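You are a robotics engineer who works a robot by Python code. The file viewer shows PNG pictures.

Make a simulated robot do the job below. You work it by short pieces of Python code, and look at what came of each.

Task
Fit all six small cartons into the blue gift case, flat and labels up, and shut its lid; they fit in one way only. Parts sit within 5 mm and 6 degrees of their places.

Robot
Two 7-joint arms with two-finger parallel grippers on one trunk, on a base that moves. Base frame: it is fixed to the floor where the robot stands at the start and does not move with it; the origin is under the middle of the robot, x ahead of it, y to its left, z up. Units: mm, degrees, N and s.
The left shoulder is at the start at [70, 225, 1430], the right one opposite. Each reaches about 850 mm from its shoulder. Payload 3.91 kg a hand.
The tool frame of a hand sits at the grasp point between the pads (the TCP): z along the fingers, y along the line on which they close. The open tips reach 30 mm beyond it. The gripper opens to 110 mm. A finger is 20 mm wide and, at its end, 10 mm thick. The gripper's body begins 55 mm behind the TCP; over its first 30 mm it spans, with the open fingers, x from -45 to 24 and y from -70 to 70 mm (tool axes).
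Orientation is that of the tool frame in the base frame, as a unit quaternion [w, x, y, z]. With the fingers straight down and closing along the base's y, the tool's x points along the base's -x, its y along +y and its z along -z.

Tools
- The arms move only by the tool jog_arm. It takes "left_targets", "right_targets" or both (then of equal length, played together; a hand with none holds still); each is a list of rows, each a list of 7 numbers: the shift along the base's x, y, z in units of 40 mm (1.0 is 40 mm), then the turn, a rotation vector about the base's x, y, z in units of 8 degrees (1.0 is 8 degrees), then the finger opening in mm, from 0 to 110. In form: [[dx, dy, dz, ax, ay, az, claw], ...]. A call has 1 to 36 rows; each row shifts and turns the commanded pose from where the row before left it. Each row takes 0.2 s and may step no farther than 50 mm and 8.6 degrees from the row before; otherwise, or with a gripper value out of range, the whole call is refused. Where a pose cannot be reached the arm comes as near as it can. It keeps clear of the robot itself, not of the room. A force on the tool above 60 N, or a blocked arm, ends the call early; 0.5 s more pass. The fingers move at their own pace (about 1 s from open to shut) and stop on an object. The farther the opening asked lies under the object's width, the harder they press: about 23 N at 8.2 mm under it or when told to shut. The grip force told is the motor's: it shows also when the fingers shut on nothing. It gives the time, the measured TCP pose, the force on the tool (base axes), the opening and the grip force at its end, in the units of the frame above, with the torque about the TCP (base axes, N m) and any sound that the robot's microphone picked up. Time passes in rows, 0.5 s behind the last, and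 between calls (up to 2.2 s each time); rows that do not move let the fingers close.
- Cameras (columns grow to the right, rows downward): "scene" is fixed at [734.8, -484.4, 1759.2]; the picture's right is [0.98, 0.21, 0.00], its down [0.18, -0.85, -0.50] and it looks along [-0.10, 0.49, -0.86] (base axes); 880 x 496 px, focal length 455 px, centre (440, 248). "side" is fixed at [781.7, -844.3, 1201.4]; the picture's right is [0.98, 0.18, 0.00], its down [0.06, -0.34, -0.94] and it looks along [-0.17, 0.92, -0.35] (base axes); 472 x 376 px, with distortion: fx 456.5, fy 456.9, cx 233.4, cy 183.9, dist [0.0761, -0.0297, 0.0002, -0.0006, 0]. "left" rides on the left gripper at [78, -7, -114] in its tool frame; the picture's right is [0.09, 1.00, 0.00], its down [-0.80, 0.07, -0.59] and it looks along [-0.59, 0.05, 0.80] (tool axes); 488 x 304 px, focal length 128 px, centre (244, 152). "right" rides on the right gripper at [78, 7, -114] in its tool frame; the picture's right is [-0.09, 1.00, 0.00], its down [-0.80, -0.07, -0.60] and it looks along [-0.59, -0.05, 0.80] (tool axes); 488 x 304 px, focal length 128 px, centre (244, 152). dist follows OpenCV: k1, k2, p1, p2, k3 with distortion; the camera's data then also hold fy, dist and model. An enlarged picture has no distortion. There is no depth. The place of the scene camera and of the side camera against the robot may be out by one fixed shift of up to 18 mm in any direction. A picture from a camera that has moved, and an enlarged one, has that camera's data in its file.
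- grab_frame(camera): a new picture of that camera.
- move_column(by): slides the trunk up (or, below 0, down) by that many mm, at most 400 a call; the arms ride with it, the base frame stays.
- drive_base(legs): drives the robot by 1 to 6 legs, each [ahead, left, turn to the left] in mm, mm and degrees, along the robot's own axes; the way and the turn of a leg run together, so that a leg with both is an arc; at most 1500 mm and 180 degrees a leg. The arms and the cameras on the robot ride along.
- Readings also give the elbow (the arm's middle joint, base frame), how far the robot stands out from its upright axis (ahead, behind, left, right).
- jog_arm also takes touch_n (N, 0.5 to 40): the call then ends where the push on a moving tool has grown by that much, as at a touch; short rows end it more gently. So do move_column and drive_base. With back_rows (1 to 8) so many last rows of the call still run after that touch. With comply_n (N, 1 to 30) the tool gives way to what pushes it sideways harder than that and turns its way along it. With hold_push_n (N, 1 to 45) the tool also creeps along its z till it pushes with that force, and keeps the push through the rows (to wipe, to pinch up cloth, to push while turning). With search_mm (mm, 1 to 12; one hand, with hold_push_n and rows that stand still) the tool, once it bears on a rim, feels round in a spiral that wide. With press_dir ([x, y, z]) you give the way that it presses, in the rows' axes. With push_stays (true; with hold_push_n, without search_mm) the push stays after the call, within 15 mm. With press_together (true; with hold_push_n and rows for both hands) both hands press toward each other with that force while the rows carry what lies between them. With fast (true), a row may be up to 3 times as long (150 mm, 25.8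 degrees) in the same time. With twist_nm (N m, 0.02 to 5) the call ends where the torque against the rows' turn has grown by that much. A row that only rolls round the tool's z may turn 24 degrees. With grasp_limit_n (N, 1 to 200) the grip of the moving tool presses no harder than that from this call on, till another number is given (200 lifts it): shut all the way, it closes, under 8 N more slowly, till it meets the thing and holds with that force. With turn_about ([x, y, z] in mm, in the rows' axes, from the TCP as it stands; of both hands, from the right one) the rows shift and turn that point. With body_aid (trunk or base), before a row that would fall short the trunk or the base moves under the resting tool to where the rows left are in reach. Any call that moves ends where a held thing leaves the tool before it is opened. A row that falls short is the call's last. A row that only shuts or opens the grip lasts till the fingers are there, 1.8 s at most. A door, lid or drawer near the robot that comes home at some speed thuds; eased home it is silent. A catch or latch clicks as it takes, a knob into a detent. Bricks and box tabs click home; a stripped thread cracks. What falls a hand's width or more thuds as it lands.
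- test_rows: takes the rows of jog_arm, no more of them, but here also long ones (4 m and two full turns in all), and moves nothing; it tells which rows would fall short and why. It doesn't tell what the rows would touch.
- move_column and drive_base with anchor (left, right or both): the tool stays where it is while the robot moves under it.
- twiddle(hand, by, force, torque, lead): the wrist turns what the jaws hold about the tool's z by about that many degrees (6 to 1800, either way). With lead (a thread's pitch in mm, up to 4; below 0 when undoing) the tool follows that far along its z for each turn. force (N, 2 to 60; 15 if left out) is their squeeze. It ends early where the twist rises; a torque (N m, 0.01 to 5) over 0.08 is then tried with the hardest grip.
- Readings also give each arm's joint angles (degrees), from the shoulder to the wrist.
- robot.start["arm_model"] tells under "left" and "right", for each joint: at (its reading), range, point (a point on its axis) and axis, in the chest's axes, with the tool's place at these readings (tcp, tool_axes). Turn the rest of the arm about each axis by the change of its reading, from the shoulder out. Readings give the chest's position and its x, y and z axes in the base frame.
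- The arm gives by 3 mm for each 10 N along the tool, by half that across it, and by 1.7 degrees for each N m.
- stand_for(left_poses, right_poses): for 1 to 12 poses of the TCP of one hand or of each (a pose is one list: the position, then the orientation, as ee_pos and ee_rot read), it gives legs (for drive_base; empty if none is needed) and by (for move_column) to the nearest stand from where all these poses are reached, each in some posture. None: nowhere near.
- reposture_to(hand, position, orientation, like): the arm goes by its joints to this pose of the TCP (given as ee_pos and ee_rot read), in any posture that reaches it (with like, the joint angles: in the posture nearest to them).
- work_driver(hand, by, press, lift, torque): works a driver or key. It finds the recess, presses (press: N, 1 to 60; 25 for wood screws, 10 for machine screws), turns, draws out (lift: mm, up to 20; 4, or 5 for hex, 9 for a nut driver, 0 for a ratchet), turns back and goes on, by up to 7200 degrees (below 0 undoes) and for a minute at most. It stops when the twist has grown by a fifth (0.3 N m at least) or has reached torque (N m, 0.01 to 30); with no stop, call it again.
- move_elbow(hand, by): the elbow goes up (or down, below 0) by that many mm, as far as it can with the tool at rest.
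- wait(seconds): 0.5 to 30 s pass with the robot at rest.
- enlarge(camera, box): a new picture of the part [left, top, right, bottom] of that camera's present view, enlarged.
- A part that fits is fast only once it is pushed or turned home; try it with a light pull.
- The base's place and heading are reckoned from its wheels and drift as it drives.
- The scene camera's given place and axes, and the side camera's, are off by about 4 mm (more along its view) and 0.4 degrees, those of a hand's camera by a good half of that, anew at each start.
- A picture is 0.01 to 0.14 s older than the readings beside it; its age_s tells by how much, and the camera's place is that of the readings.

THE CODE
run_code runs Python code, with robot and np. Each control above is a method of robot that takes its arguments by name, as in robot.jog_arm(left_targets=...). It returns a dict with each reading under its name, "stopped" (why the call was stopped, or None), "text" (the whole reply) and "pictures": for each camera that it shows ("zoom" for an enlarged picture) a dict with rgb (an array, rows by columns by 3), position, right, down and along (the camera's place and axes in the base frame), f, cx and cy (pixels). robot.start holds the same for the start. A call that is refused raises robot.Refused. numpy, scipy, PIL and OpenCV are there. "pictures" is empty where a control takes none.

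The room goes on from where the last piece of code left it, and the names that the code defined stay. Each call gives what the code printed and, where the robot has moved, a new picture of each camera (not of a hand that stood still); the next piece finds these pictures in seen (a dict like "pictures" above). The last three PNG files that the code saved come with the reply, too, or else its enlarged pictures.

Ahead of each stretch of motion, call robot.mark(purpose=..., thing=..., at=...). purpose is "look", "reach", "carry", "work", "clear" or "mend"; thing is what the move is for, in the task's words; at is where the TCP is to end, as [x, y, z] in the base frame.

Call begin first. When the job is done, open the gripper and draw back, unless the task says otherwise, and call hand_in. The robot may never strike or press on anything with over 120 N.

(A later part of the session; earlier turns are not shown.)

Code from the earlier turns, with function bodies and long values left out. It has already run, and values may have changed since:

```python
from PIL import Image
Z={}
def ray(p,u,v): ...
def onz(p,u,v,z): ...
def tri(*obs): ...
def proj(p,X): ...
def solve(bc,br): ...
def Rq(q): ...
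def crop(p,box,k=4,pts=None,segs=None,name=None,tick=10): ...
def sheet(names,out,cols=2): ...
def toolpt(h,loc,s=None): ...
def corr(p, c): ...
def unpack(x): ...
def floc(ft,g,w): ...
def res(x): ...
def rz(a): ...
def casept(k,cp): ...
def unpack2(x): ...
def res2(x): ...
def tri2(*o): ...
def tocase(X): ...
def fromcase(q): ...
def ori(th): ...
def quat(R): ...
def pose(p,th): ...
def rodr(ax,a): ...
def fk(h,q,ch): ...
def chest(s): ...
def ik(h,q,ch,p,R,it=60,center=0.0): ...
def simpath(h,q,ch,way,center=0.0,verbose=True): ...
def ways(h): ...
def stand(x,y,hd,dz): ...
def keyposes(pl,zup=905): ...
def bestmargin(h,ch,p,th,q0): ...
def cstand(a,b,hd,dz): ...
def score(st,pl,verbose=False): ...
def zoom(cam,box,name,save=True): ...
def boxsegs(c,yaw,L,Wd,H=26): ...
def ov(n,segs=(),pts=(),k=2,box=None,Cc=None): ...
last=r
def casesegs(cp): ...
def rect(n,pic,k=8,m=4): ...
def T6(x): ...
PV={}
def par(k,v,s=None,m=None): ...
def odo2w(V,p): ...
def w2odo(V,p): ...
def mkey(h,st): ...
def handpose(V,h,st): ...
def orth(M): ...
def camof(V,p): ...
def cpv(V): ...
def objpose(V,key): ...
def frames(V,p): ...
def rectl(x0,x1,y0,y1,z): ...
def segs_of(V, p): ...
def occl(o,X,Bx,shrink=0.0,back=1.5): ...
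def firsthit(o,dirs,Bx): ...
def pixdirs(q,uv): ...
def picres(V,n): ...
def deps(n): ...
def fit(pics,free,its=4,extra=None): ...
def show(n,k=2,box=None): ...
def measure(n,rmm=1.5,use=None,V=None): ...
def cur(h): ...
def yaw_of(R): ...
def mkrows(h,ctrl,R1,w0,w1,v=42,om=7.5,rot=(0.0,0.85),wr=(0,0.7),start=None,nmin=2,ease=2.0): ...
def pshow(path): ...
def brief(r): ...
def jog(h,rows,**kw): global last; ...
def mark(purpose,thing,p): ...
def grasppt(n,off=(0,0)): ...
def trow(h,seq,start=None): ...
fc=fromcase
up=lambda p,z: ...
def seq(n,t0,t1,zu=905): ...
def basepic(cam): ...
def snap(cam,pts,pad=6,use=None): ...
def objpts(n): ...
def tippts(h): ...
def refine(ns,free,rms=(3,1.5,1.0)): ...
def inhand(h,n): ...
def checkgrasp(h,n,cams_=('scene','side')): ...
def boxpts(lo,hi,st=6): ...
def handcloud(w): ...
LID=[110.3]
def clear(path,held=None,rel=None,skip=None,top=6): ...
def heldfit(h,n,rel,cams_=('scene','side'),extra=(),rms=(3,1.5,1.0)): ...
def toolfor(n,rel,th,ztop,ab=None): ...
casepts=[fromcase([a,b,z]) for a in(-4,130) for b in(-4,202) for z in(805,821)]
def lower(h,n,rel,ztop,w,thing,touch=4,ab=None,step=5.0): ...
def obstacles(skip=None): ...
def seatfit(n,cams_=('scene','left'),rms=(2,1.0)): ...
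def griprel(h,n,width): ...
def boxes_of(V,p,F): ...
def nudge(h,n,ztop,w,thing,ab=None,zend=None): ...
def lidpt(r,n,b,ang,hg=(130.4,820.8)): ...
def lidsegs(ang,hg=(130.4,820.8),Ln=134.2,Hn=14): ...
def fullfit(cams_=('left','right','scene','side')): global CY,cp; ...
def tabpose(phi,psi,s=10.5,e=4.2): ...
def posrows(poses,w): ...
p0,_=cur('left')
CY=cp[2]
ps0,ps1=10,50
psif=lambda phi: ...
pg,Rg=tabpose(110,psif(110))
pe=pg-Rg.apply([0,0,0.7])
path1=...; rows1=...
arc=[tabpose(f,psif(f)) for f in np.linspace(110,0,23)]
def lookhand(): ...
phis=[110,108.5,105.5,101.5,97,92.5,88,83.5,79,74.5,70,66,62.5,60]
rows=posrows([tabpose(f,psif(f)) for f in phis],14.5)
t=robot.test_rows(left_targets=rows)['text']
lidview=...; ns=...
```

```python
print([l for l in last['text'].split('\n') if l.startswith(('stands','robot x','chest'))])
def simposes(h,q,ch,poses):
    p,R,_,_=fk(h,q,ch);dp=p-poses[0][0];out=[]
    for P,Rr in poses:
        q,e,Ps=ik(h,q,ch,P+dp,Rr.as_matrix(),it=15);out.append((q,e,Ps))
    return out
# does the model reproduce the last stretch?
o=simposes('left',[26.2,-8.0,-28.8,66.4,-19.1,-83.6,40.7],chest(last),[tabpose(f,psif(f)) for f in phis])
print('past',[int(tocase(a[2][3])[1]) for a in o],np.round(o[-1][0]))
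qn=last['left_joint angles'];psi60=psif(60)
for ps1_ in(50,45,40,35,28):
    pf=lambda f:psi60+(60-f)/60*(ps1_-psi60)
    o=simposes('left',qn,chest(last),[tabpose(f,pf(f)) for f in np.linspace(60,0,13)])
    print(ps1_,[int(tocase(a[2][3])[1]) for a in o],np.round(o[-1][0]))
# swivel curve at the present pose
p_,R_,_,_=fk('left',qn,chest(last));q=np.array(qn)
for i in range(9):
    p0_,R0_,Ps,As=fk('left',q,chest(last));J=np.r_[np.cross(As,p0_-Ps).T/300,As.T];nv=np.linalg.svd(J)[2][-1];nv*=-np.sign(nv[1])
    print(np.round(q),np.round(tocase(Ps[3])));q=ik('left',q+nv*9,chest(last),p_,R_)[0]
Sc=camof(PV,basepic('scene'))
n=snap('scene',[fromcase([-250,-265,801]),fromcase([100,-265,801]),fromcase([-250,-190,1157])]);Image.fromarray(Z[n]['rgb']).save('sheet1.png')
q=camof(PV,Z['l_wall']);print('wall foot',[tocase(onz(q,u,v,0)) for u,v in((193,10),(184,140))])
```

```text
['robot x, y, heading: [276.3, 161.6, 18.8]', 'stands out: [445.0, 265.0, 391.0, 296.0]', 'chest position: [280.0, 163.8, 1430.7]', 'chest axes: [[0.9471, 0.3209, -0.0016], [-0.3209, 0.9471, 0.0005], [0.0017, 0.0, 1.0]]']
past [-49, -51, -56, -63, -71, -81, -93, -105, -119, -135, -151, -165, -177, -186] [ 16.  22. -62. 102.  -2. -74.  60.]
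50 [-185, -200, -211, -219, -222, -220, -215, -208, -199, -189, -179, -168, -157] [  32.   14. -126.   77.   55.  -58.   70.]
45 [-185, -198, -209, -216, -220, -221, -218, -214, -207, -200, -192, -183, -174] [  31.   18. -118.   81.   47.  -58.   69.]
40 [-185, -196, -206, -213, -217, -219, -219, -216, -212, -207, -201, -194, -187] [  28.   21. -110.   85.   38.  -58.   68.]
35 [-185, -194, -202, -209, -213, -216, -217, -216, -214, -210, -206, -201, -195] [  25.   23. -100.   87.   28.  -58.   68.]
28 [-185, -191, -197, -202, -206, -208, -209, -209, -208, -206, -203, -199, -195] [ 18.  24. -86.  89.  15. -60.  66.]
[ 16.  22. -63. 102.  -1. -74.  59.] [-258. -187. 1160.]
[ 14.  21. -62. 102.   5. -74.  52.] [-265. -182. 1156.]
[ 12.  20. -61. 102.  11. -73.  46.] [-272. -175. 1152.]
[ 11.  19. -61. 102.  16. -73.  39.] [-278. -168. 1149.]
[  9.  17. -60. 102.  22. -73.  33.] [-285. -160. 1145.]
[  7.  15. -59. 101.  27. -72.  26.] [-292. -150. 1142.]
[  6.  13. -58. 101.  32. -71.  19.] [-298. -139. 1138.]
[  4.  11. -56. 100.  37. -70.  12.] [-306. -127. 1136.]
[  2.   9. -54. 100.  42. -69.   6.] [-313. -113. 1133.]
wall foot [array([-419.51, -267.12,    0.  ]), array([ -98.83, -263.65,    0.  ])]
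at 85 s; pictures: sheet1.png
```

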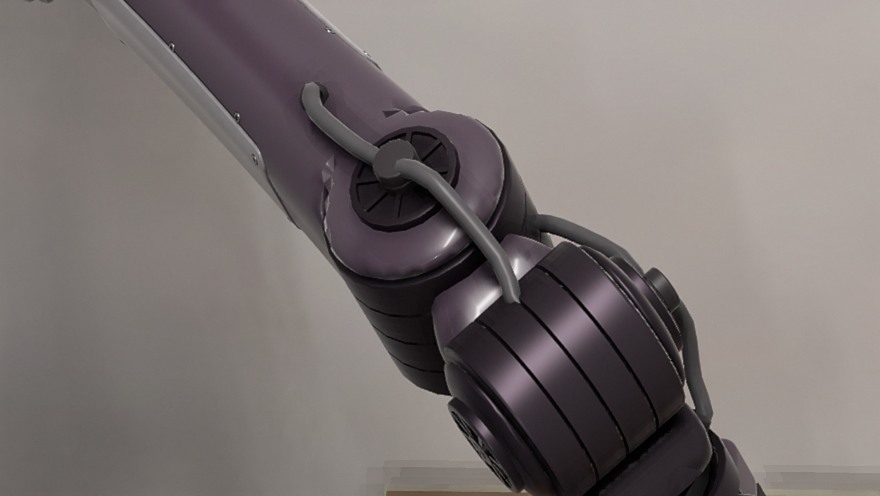

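```python
q=np.array(qn);states=[]
for i in range(12):
    p0_,R0_,Ps,As=fk('left',q,chest(last));J=np.r_[np.cross(As,p0_-Ps).T/300,As.T];nv=np.linalg.svd(J)[2][-1];nv*=-np.sign(nv[1])
    states.append((q.copy(),tocase(Ps[3])));q=ik('left',q+nv*9,chest(last),p_,R_)[0]
for i in(4,6,7,8,9,10):
    q,e=states[i];print('start',np.round(q),np.round(e),'dz',round(e[2]-states[0][1][2]))
    for ps1_ in(50,42,35):
        pf=lambda f:psi60+(60-f)/60*(ps1_-psi60)
        o=simposes('left',q,chest(last),[tabpose(f,pf(f)) for f in np.linspace(60,0,13)])
        print('   ',ps1_,[int(tocase(a[2][3])[1]) for a in o],np.round(o[-1][0]),'err %.1f'%max(a[1] for a in o))
```

```text
start [  9.  17. -60. 102.  22. -73.  33.] [-285. -160. 1145.] dz -15
    50 [-158, -171, -182, -189, -193, -195, -194, -191, -187, -181, -175, -167, -158] [ 11.  18. -95.  76.  56. -38.  43.] err 0.0
    42 [-158, -168, -177, -184, -189, -191, -192, -191, -188, -185, -181, -175, -169] [ 10.  20. -88.  82.  47. -45.  42.] err 0.0
    35 [-158, -166, -173, -179, -183, -185, -186, -186, -185, -183, -180, -176, -171] [  7.  20. -80.  86.  37. -50.  41.] err 0.0
start [  6.  13. -58. 101.  32. -71.  19.] [-298. -139. 1138.] dz -22
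    50 [-138, -149, -157, -163, -167, -169, -170, -169, -167, -163, -159, -152, -145] [  1.  16. -80.  77.  53. -30.  33.] err 0.0
    42 [-138, -147, -154, -159, -163, -165, -166, -166, -165, -163, -160, -156, -151] [ -0.  17. -75.  83.  45. -38.  31.] err 0.0
    35 [-138, -145, -150, -155, -158, -160, -161, -161, -160, -158, -156, -153, -149] [ -1.  17. -69.  86.  38. -45.  30.] err 0.0
start [  4.  11. -56. 100.  37. -70.  12.] [-306. -127. 1136.] dz -24
    50 [-126, -135, -142, -148, -152, -154, -155, -155, -154, -151, -147, -142, -135] [ -4.  15. -74.  78.  50. -26.  28.] err 0.0
    42 [-126, -133, -139, -144, -147, -150, -151, -151, -151, -149, -147, -143, -139] [ -4.  15. -69.  83.  44. -35.  26.] err 0.0
    35 [-126, -132, -137, -140, -143, -145, -145, -146, -145, -144, -142, -139, -136] [ -5.  15. -64.  86.  38. -43.  24.] err 0.0
start [  2.   9. -54. 100.  42. -69.   6.] [-313. -113. 1133.] dz -27
    50 [-112, -119, -125, -130, -134, -137, -139, -140, -139, -138, -135, -130, -124] [ -8.  13. -67.  78.  48. -22.  24.] err 0.0
    42 [-112, -118, -123, -127, -130, -132, -134, -135, -135, -134, -132, -130, -126] [ -8.  13. -63.  83.  43. -32.  21.] err 0.0
    35 [-112, -117, -121, -124, -126, -128, -129, -129, -129, -128, -126, -124, -121] [ -9.  12. -59.  86.  38. -41.  19.] err 0.0
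start [ -0.   6. -52.  99.  45. -67.  -1.] [-321.  -97. 1131.] dz -29
    50 [-97, -102, -107, -112, -115, -119, -121, -123, -124, -123, -121, -117, -112] [-12.  11. -61.  79.  45. -19.  19.] err 0.0
    42 [-97, -101, -105, -109, -112, -114, -116, -118, -118, -118, -117, -115, -112] [-12.  11. -58.  83.  41. -29.  16.] err 0.0
    35 [-97, -101, -104, -106, -108, -110, -111, -111, -111, -111, -110, -108, -106] [-12.   9. -54.  86.  37. -38.  14.] err 0.0
start [ -3.   3. -50.  99.  49. -65.  -8.] [-330.  -80. 1131.] dz -29
    50 [-79, -84, -88, -92, -96, -100, -103, -105, -107, -107, -105, -103, -98] [-15.   8. -56.  79.  42. -16.  15.] err 0.0
    42 [-79, -83, -86, -89, -92, -95, -97, -99, -101, -101, -101, -99, -97] [-15.   8. -53.  84.  39. -27.  12.] err 0.0
    35 [-79, -82, -85, -87, -89, -91, -92, -93, -93, -93, -93, -92, -90] [-15.   6. -50.  86.  37. -36.   9.] err 0.0
at 85 s; pictures: none, as the robot has not moved
```

```python
mark('work','lid of the gift case',tabpose(0,psif(0))[0])
r=robot.move_elbow(hand='left',by=-23);last=r;brief(r)
ns=lookhand();lidview(ns,60)
for ps1_ in(50,45):
    pf=lambda f:psi60+(60-f)/60*(ps1_-psi60)
    o=simposes('left',last['left_joint angles'],chest(last),[tabpose(f,pf(f)) for f in np.linspace(60,0,13)])
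    print('   ',ps1_,[int(tocase(a[2][3])[1]) for a in o],np.round(o[-1][0]))
```

```text
t 85.6 stopped: None
left case [ 50.07  99.05 971.2 ] yaw 10.4 F [0.0, -2.1, 0.9] M [-0.03, -0.06, -0.04] w 19.6 14.4 q [7.2, 15.4, -58.6, 101.0, 26.8, -72.1, 26.0] elbow [-291. -152. 1141.]
right case [-104.74  351.11  924.8 ] yaw -20.1 F [0.2, -1.0, -0.4] M [-0.01, -0.02, -0.04] w 75.8 0.0 q [-43.0, -2.9, 2.1, 123.0, 4.2, -79.9, 31.2] elbow [-454.  373. 1198.]
    50 [-149, -161, -170, -177, -181, -183, -183, -181, -178, -173, -168, -161, -152] [  5.  17. -87.  77.  54. -33.  38.]
    45 [-149, -159, -168, -174, -179, -181, -181, -180, -178, -175, -170, -165, -158] [  5.  18. -84.  80.  49. -38.  37.]
at 86 s; pictures: scene, side, sheet1.png
```

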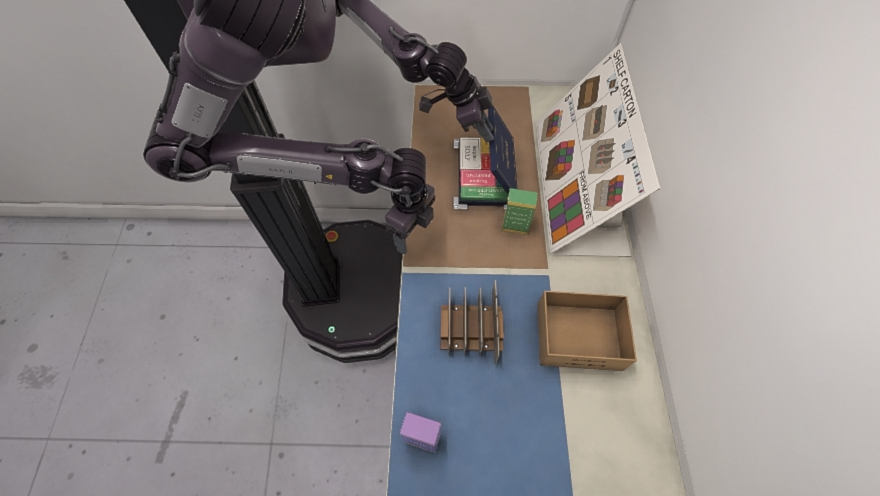

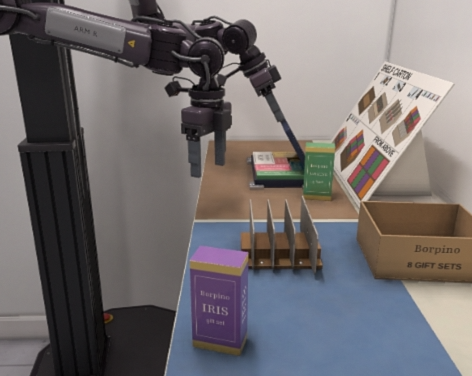

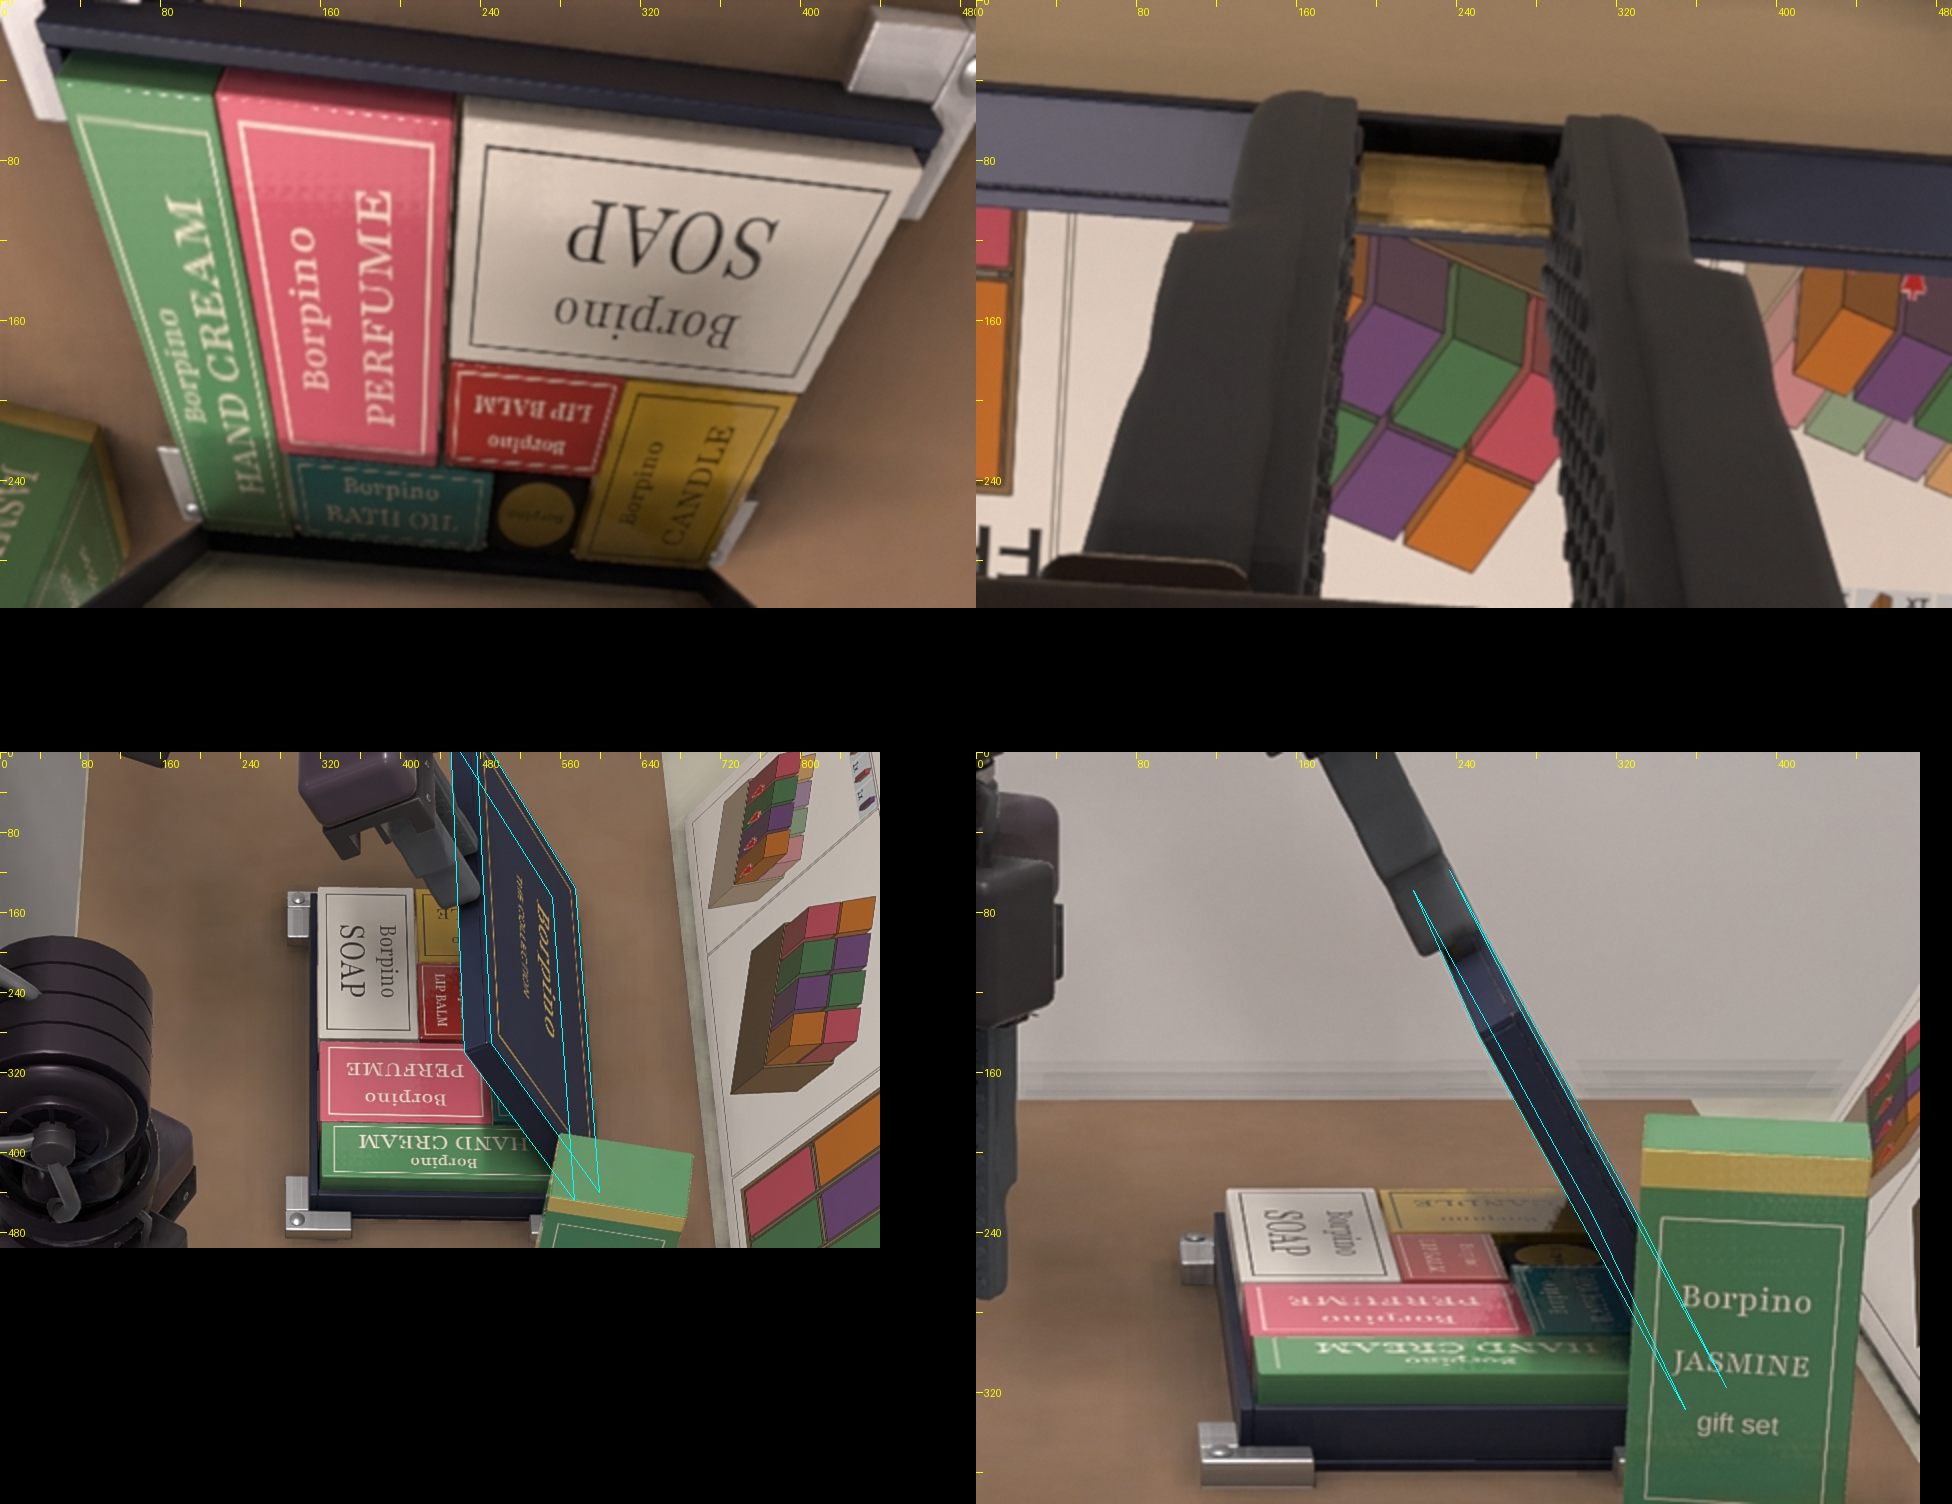

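```python
for f0,ps1_ in((40,50),(35,48),(30,47),(25,46)):
    pf=lambda f:psi60+np.clip((f0-f)/f0,0,1)*(ps1_-psi60)
    fs=np.linspace(60,0,13);ps=[tabpose(f,pf(f)) for f in fs]
    o=simposes('left',last['left_joint angles'],chest(last),ps)
    print(f0,ps1_,[int(tocase(a[2][3])[1]) for a in o],np.round(o[-1][0]),'rel',[int(90-f-pf(f)) for f in fs],robot.test_rows(left_targets=posrows(ps,14.5))['text'][:90])
LID[0]=0;clear([(ps[-1][0],ps[-1][1],20)]*2,top=8);LID[0]=110.3
```

```text
40 50 [-149, -154, -159, -162, -165, -173, -178, -179, -177, -173, -167, -160, -150] [  4.  17. -85.  77.  54. -32.  37.] rel [1, 6, 11, 16, 21, 24, 26, 28, 30, 33, 35, 37, 40] every row is in reach
35 48 [-149, -154, -159, -162, -165, -166, -173, -176, -176, -173, -168, -161, -153] [  4.  17. -84.  78.  52. -34.  36.] rel [1, 6, 11, 16, 21, 26, 28, 31, 33, 35, 37, 39, 42] every row is in reach
30 47 [-149, -154, -159, -162, -165, -166, -167, -172, -174, -172, -168, -162, -153] [  3.  17. -82.  79.  51. -35.  35.] rel [1, 6, 11, 16, 21, 26, 31, 33, 35, 37, 39, 41, 43] every row is in reach
25 46 [-149, -154, -159, -162, -165, -166, -167, -166, -171, -171, -168, -162, -154] [  3.  18. -81.  80.  50. -36.  35.] rel [1, 6, 11, 16, 21, 26, 31, 36, 38, 39, 41, 42, 44] every row is in reach
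clearance [((-1.1, 1), ('hand', 'tab')), ((0.4, 0.5), ('hand', 'lid')), ((4.7, 0.5), ('hand', 'soap')), ((5.5, 0.5), ('hand', 'per')), ((6.5, 0.5), ('hand', 'wallF')), ((14.0, 0.5), ('hand', 'table')), ((44.6, 0.5), ('hand', 'hand')), ((58.0, 1), ('hand', 'lip'))]
at 86 s; pictures: scene, side
```

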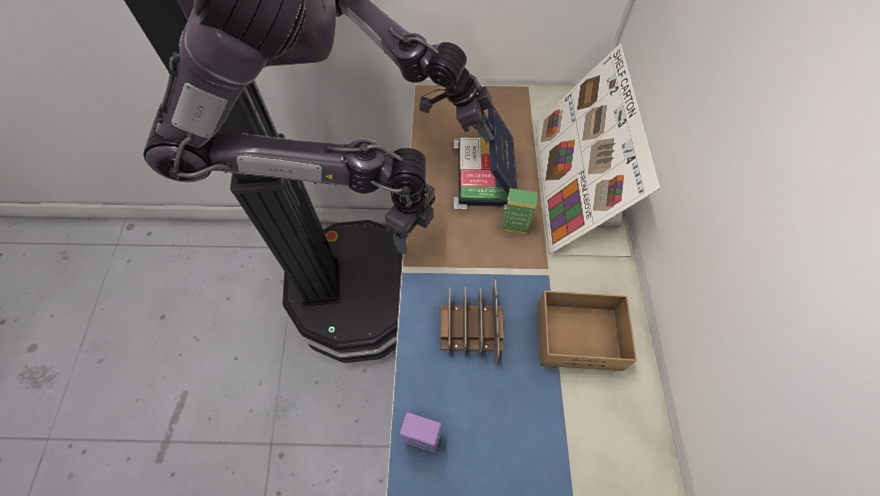

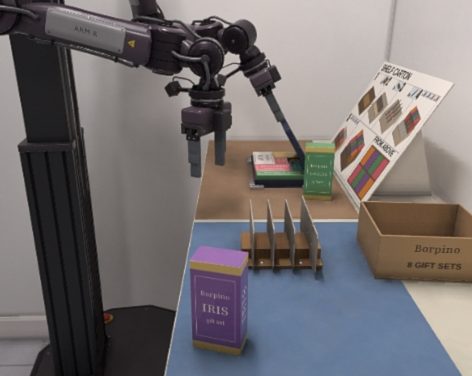

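```python
psif=lambda f:psi60+np.clip((32-f)/32,0,1)*(50-psi60)
phis=[60,58.5,55.5,51.5,47,42.5,38,33.5,29,24.5,20,16,12.5,10.2,9]
rows=posrows([tabpose(f,psif(f)) for f in phis],14.5)
t=robot.test_rows(left_targets=rows)['text'];print(t)
if t.startswith('every'):
    mark('work','lid of the gift case',tabpose(0,psif(0))[0]);r=jog('left',rows)
    ns=lookhand();lidview(ns,9);print(tocase(tabpose(9,psif(9))[0]))
```

```text
every row is in reach
t 88.6 stopped: None
left case [-28.93  98.69 866.2 ] yaw 10.0 F [2.3, -1.8, 0.8] M [-0.06, -0.14, -0.12] w 19.6 14.4 q [3.3, 19.7, -80.3, 86.4, 49.4, -40.3, 31.7] elbow [-318. -168. 1142.]
right case [-103.88  350.87  925.4 ] yaw -20.1 F [-0.1, -0.2, -0.1] M [0.0, -0.01, -0.02] w 75.8 0.1 q [-42.9, -2.9, 2.1, 123.0, 4.2, -80.0, 31.2] elbow [-456.  370. 1197.]
left joints allow a turn about the tool's z of: [350.0, -170.0]
[-29.62  99.1  866.32]
at 89 s; pictures: scene, left, side, sheet1.png
```

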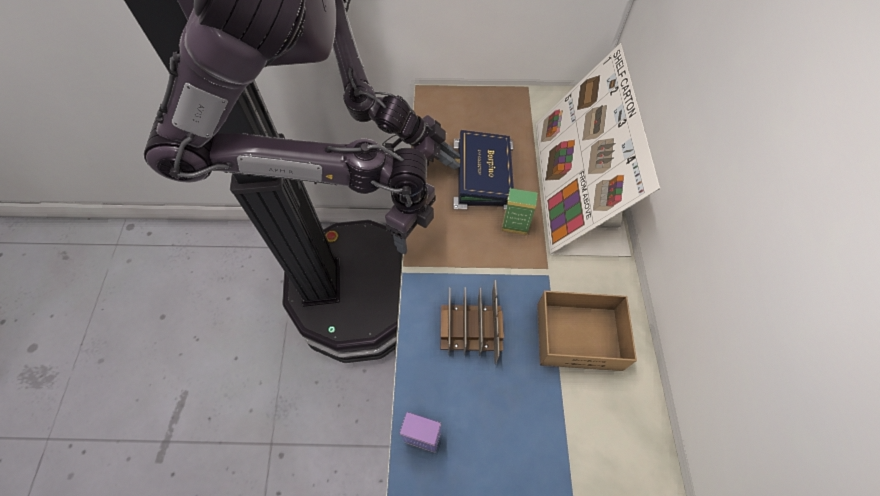

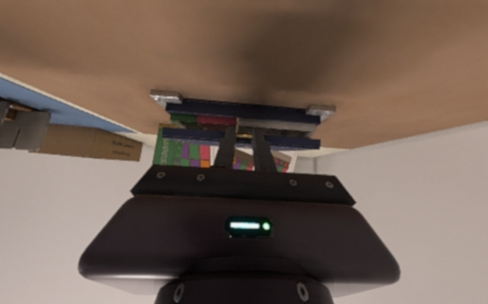

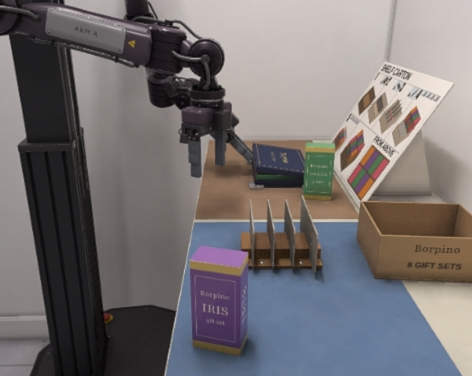

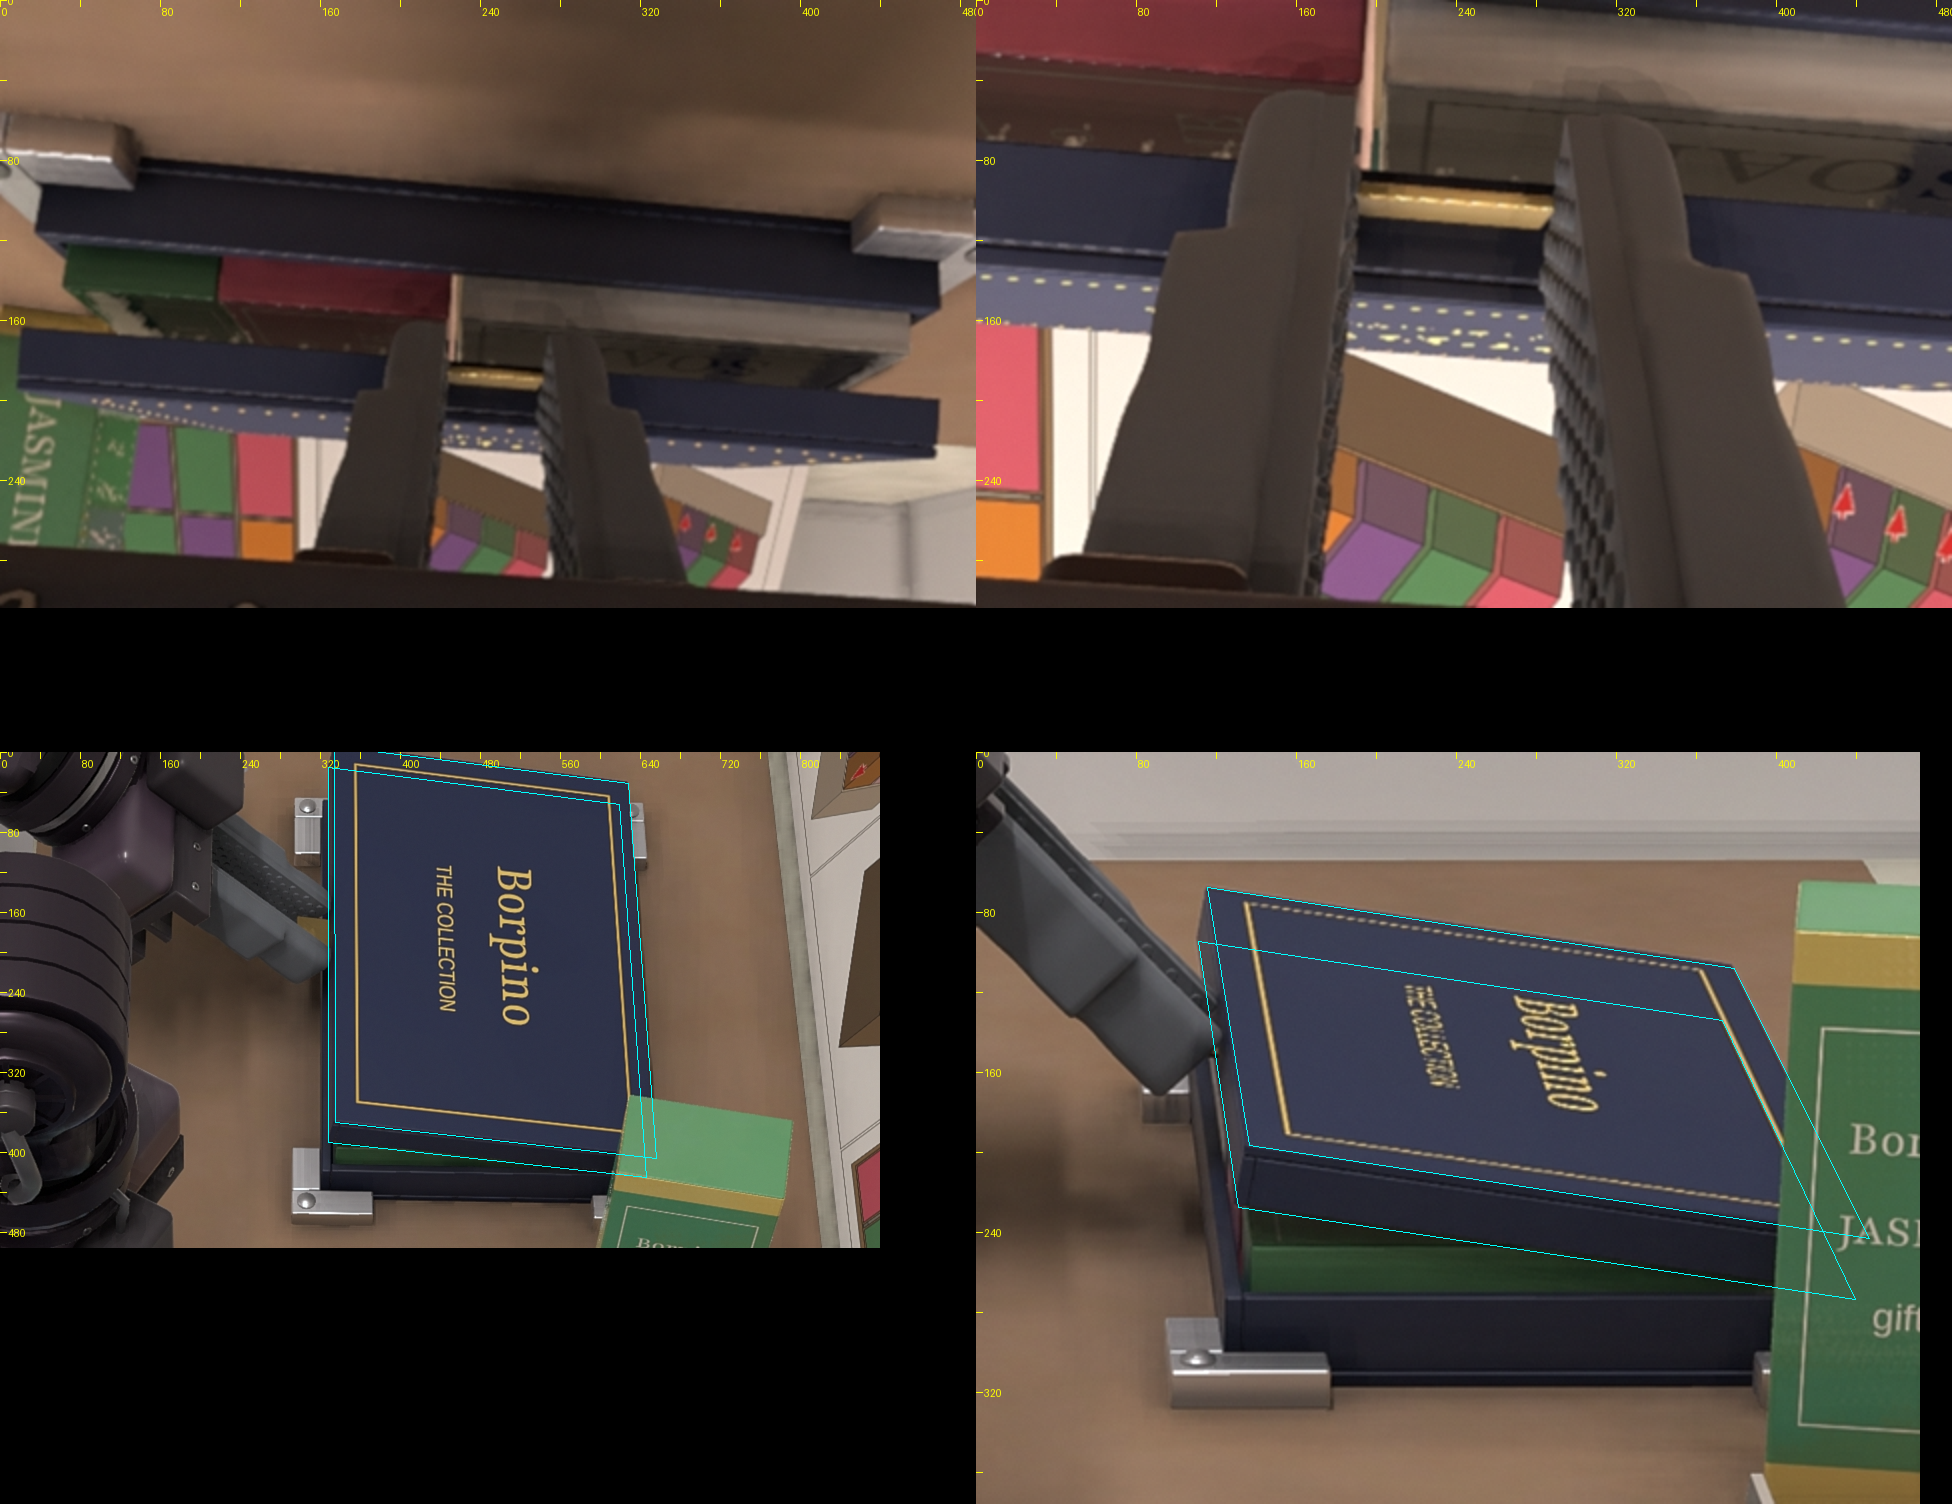

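```python
phis=[9,7.5,6,4.5,3,1.8,0.7,-0.3]
ps=[tabpose(f,psif(f)) for f in phis]
ps=[(p+rz(CY)@np.array([.4,-.2,0])*min(1,i/2),R) for i,(p,R) in enumerate(ps)]
mark('work','lid of the gift case',ps[-1][0]);r=jog('left',posrows(ps,14.5),touch_n=6)
ns=lookhand();lidview(ns,0);print(tocase(tabpose(0,psif(0))[0]))
```

```text
t 90.5 stopped: None
left case [-31.7   98.27 843.3 ] yaw 10.0 F [0.6, -2.8, 3.9] M [0.1, -0.08, -0.04] w 19.7 14.1 q [2.4, 16.6, -82.5, 77.1, 52.9, -30.8, 34.6] elbow [-324. -151. 1139.]
right case [-104.41  350.97  925.5 ] yaw -20.1 F [-0.4, -0.7, 0.3] M [0.01, -0.01, 0.01] w 75.8 0.0 q [-42.9, -2.9, 2.1, 123.0, 4.2, -80.0, 31.2] elbow [-456.  370. 1197.]
left joints allow a turn about the tool's z of: [290.0, -170.0]
heard: thud
[-33.97  99.1  841.72]
at 91 s; pictures: scene, left, side, sheet1.png
```

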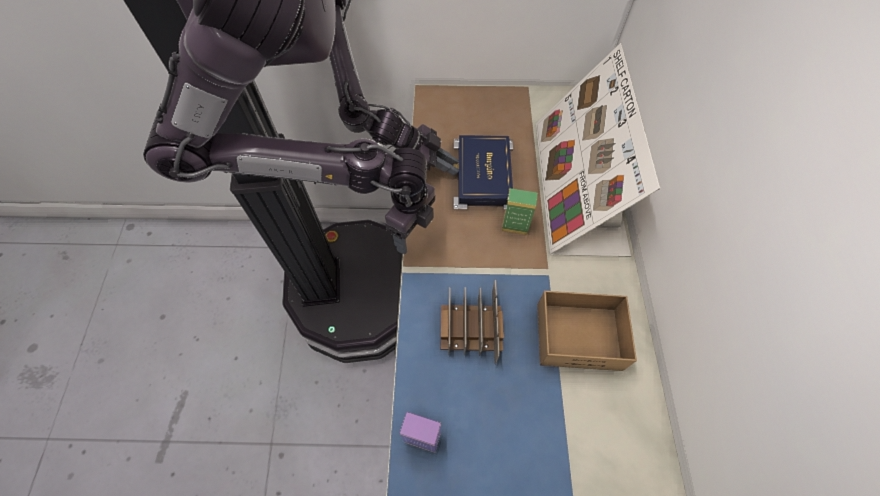

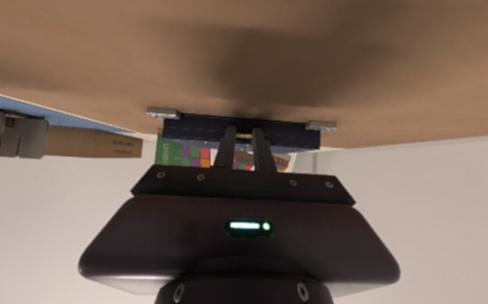

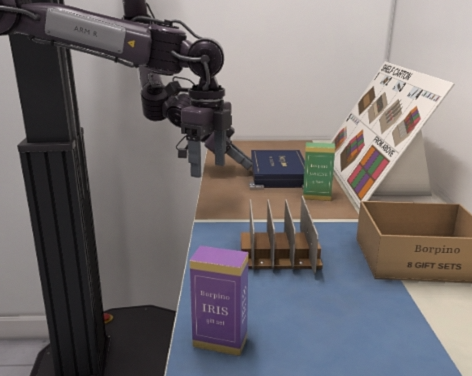

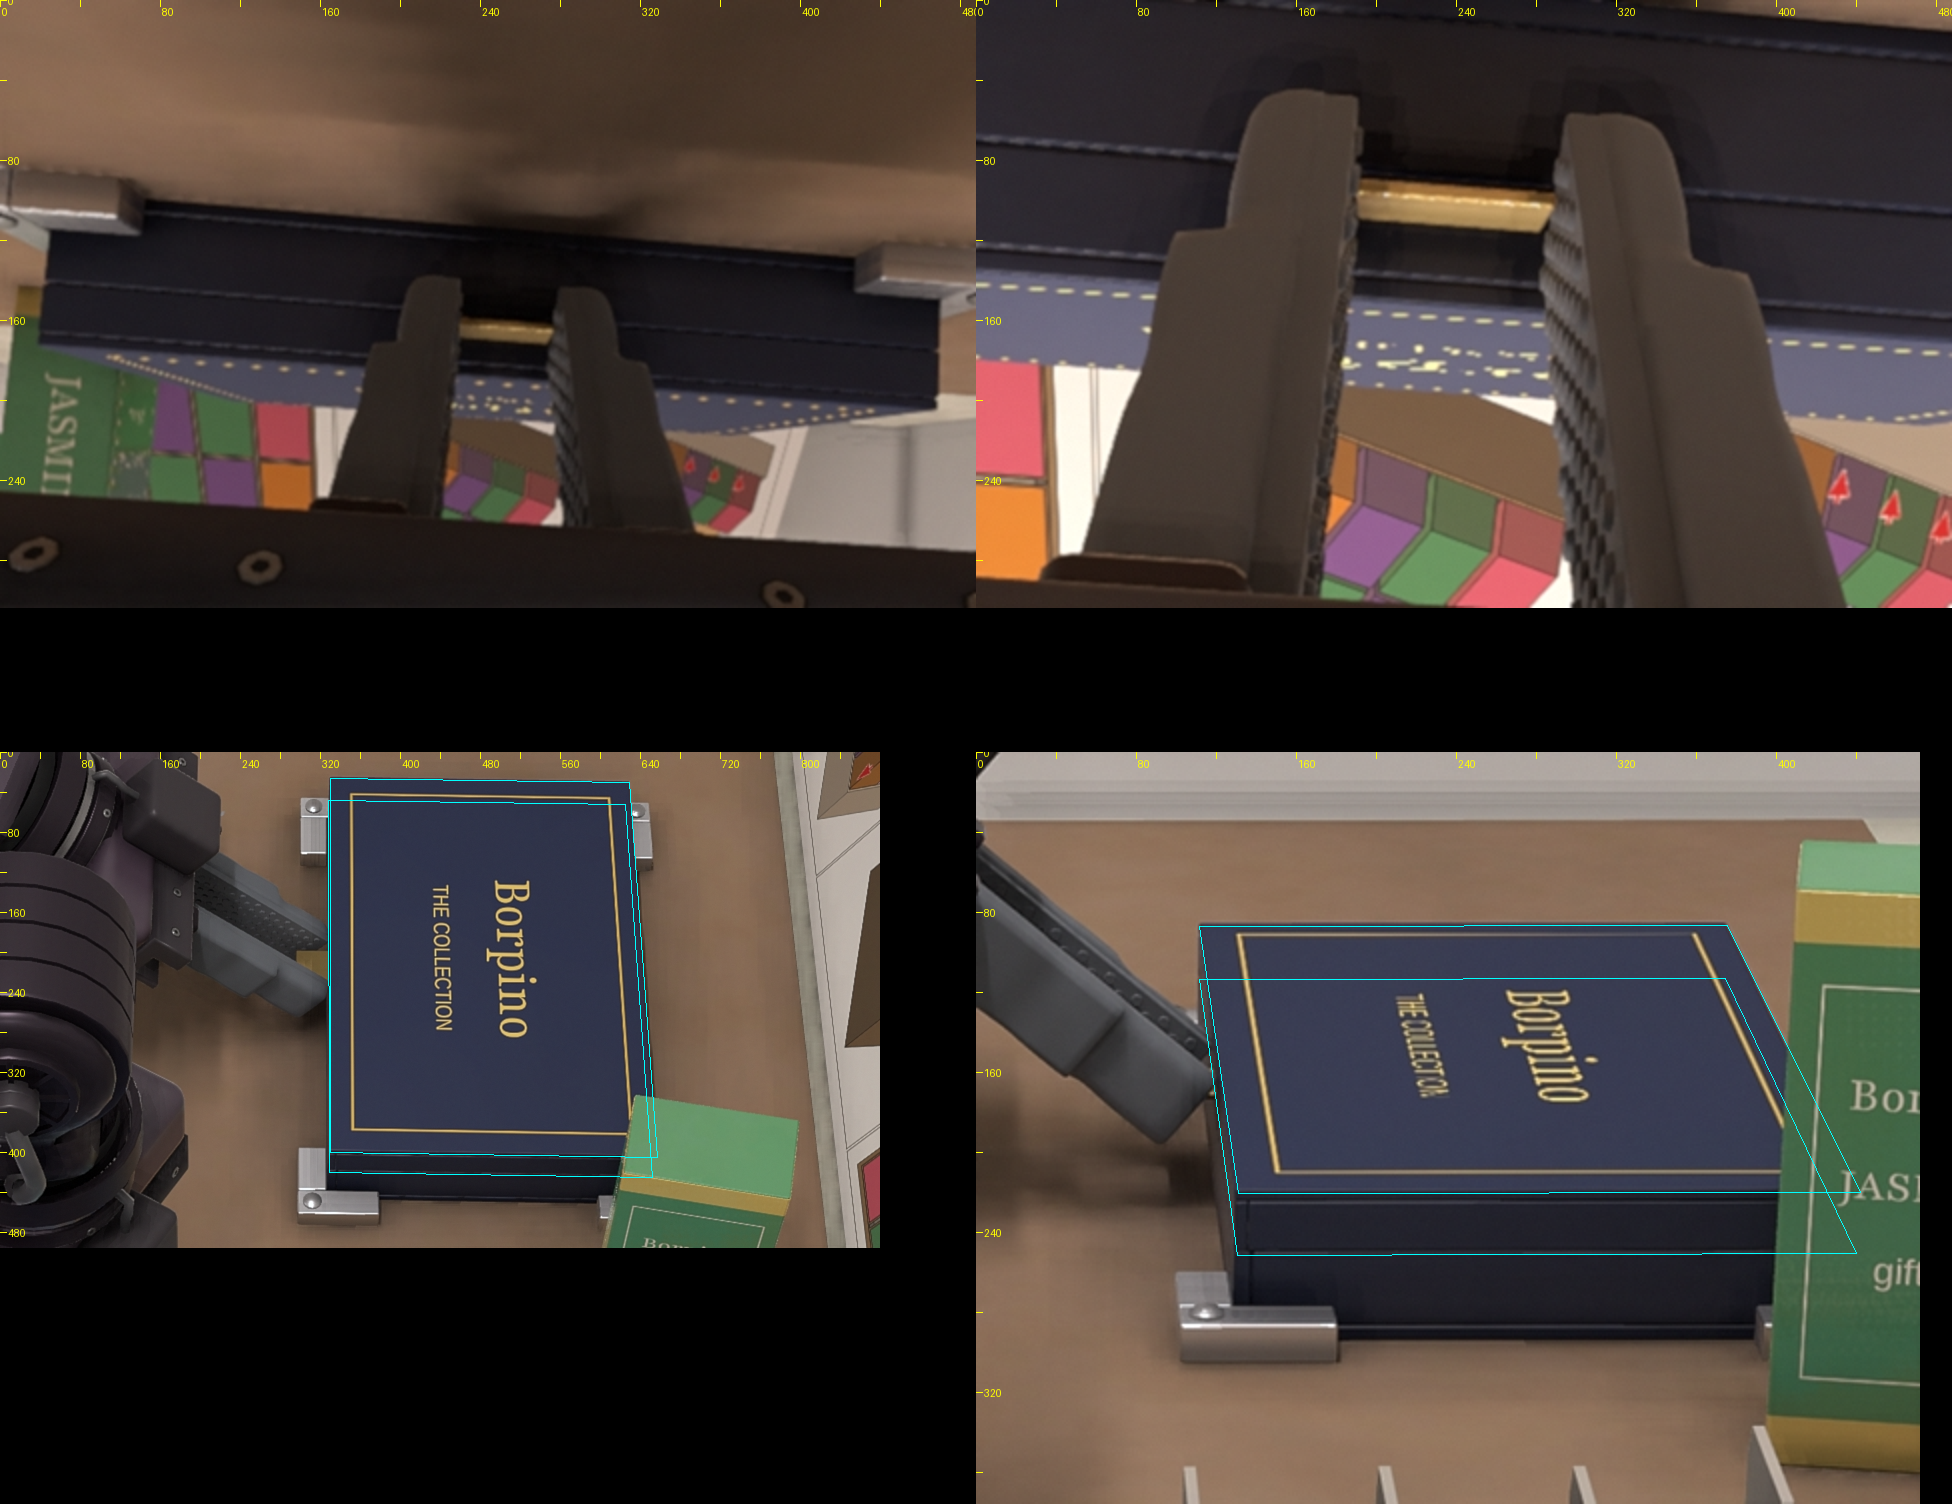

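```python
p0,Rn=cur('left');best=None
for tg in ([-85,110,905],[-85,130,905],[-80,150,900]):
    pe=fc(tg);rows,path=mkrows('left',[p0-Rn.apply([0,0,35]),pe],Rn,40,70,v=30,wr=(.2,1))
    o=simposes('left',last['left_joint angles'],chest(last),[(p,R) for p,R,w in path]);eb=[int(tocase(a[2][3])[1]) for a in o]
    t=robot.test_rows(left_targets=rows)['text'];print(tg,eb,t[:100])
    if best is None and t.startswith('every') and min(eb)>-172: best=(rows,pe)
if best:
    mark('clear','lid of the gift case',best[1]);jog('left',[[0,0,0,0,0,0,40]]+best[0])
    ns=[snap(c,casepts+[fromcase([0,99,850])]) for c in('left','right','scene','side')]
    sheet([Image.fromarray(Z[n]['rgb']) for n in ns],'sheet1',2)
```

```text
[-85, 110, 905] [-148, -152, -158, -163, -164, -164] every row is in reach
[-85, 130, 905] [-148, -152, -155, -153, -148, -145] every row is in reach
[-80, 150, 900] [-148, -151, -153, -148, -137, -128, -125] every row is in reach
t 94.8 stopped: None
left case [-87.71 109.79 901.1 ] yaw 10.3 F [-0.2, 0.6, 0.7] M [-0.03, 0.0, 0.0] w 69.6 0.0 q [-1.9, 20.1, -87.8, 92.1, 67.5, -33.7, 21.2] elbow [-346. -164. 1140.]
right case [-105.43  351.49  924.7 ] yaw -20.1 F [0.0, -0.4, 0.1] M [-0.01, 0.04, -0.02] w 75.8 0.1 q [-43.0, -2.9, 2.1, 123.0, 4.2, -80.0, 31.2] elbow [-456.  370. 1197.]
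left joints allow a turn about the tool's z of: [230.0, -180.0]
at 95 s; pictures: scene, left, side, sheet1.png
```

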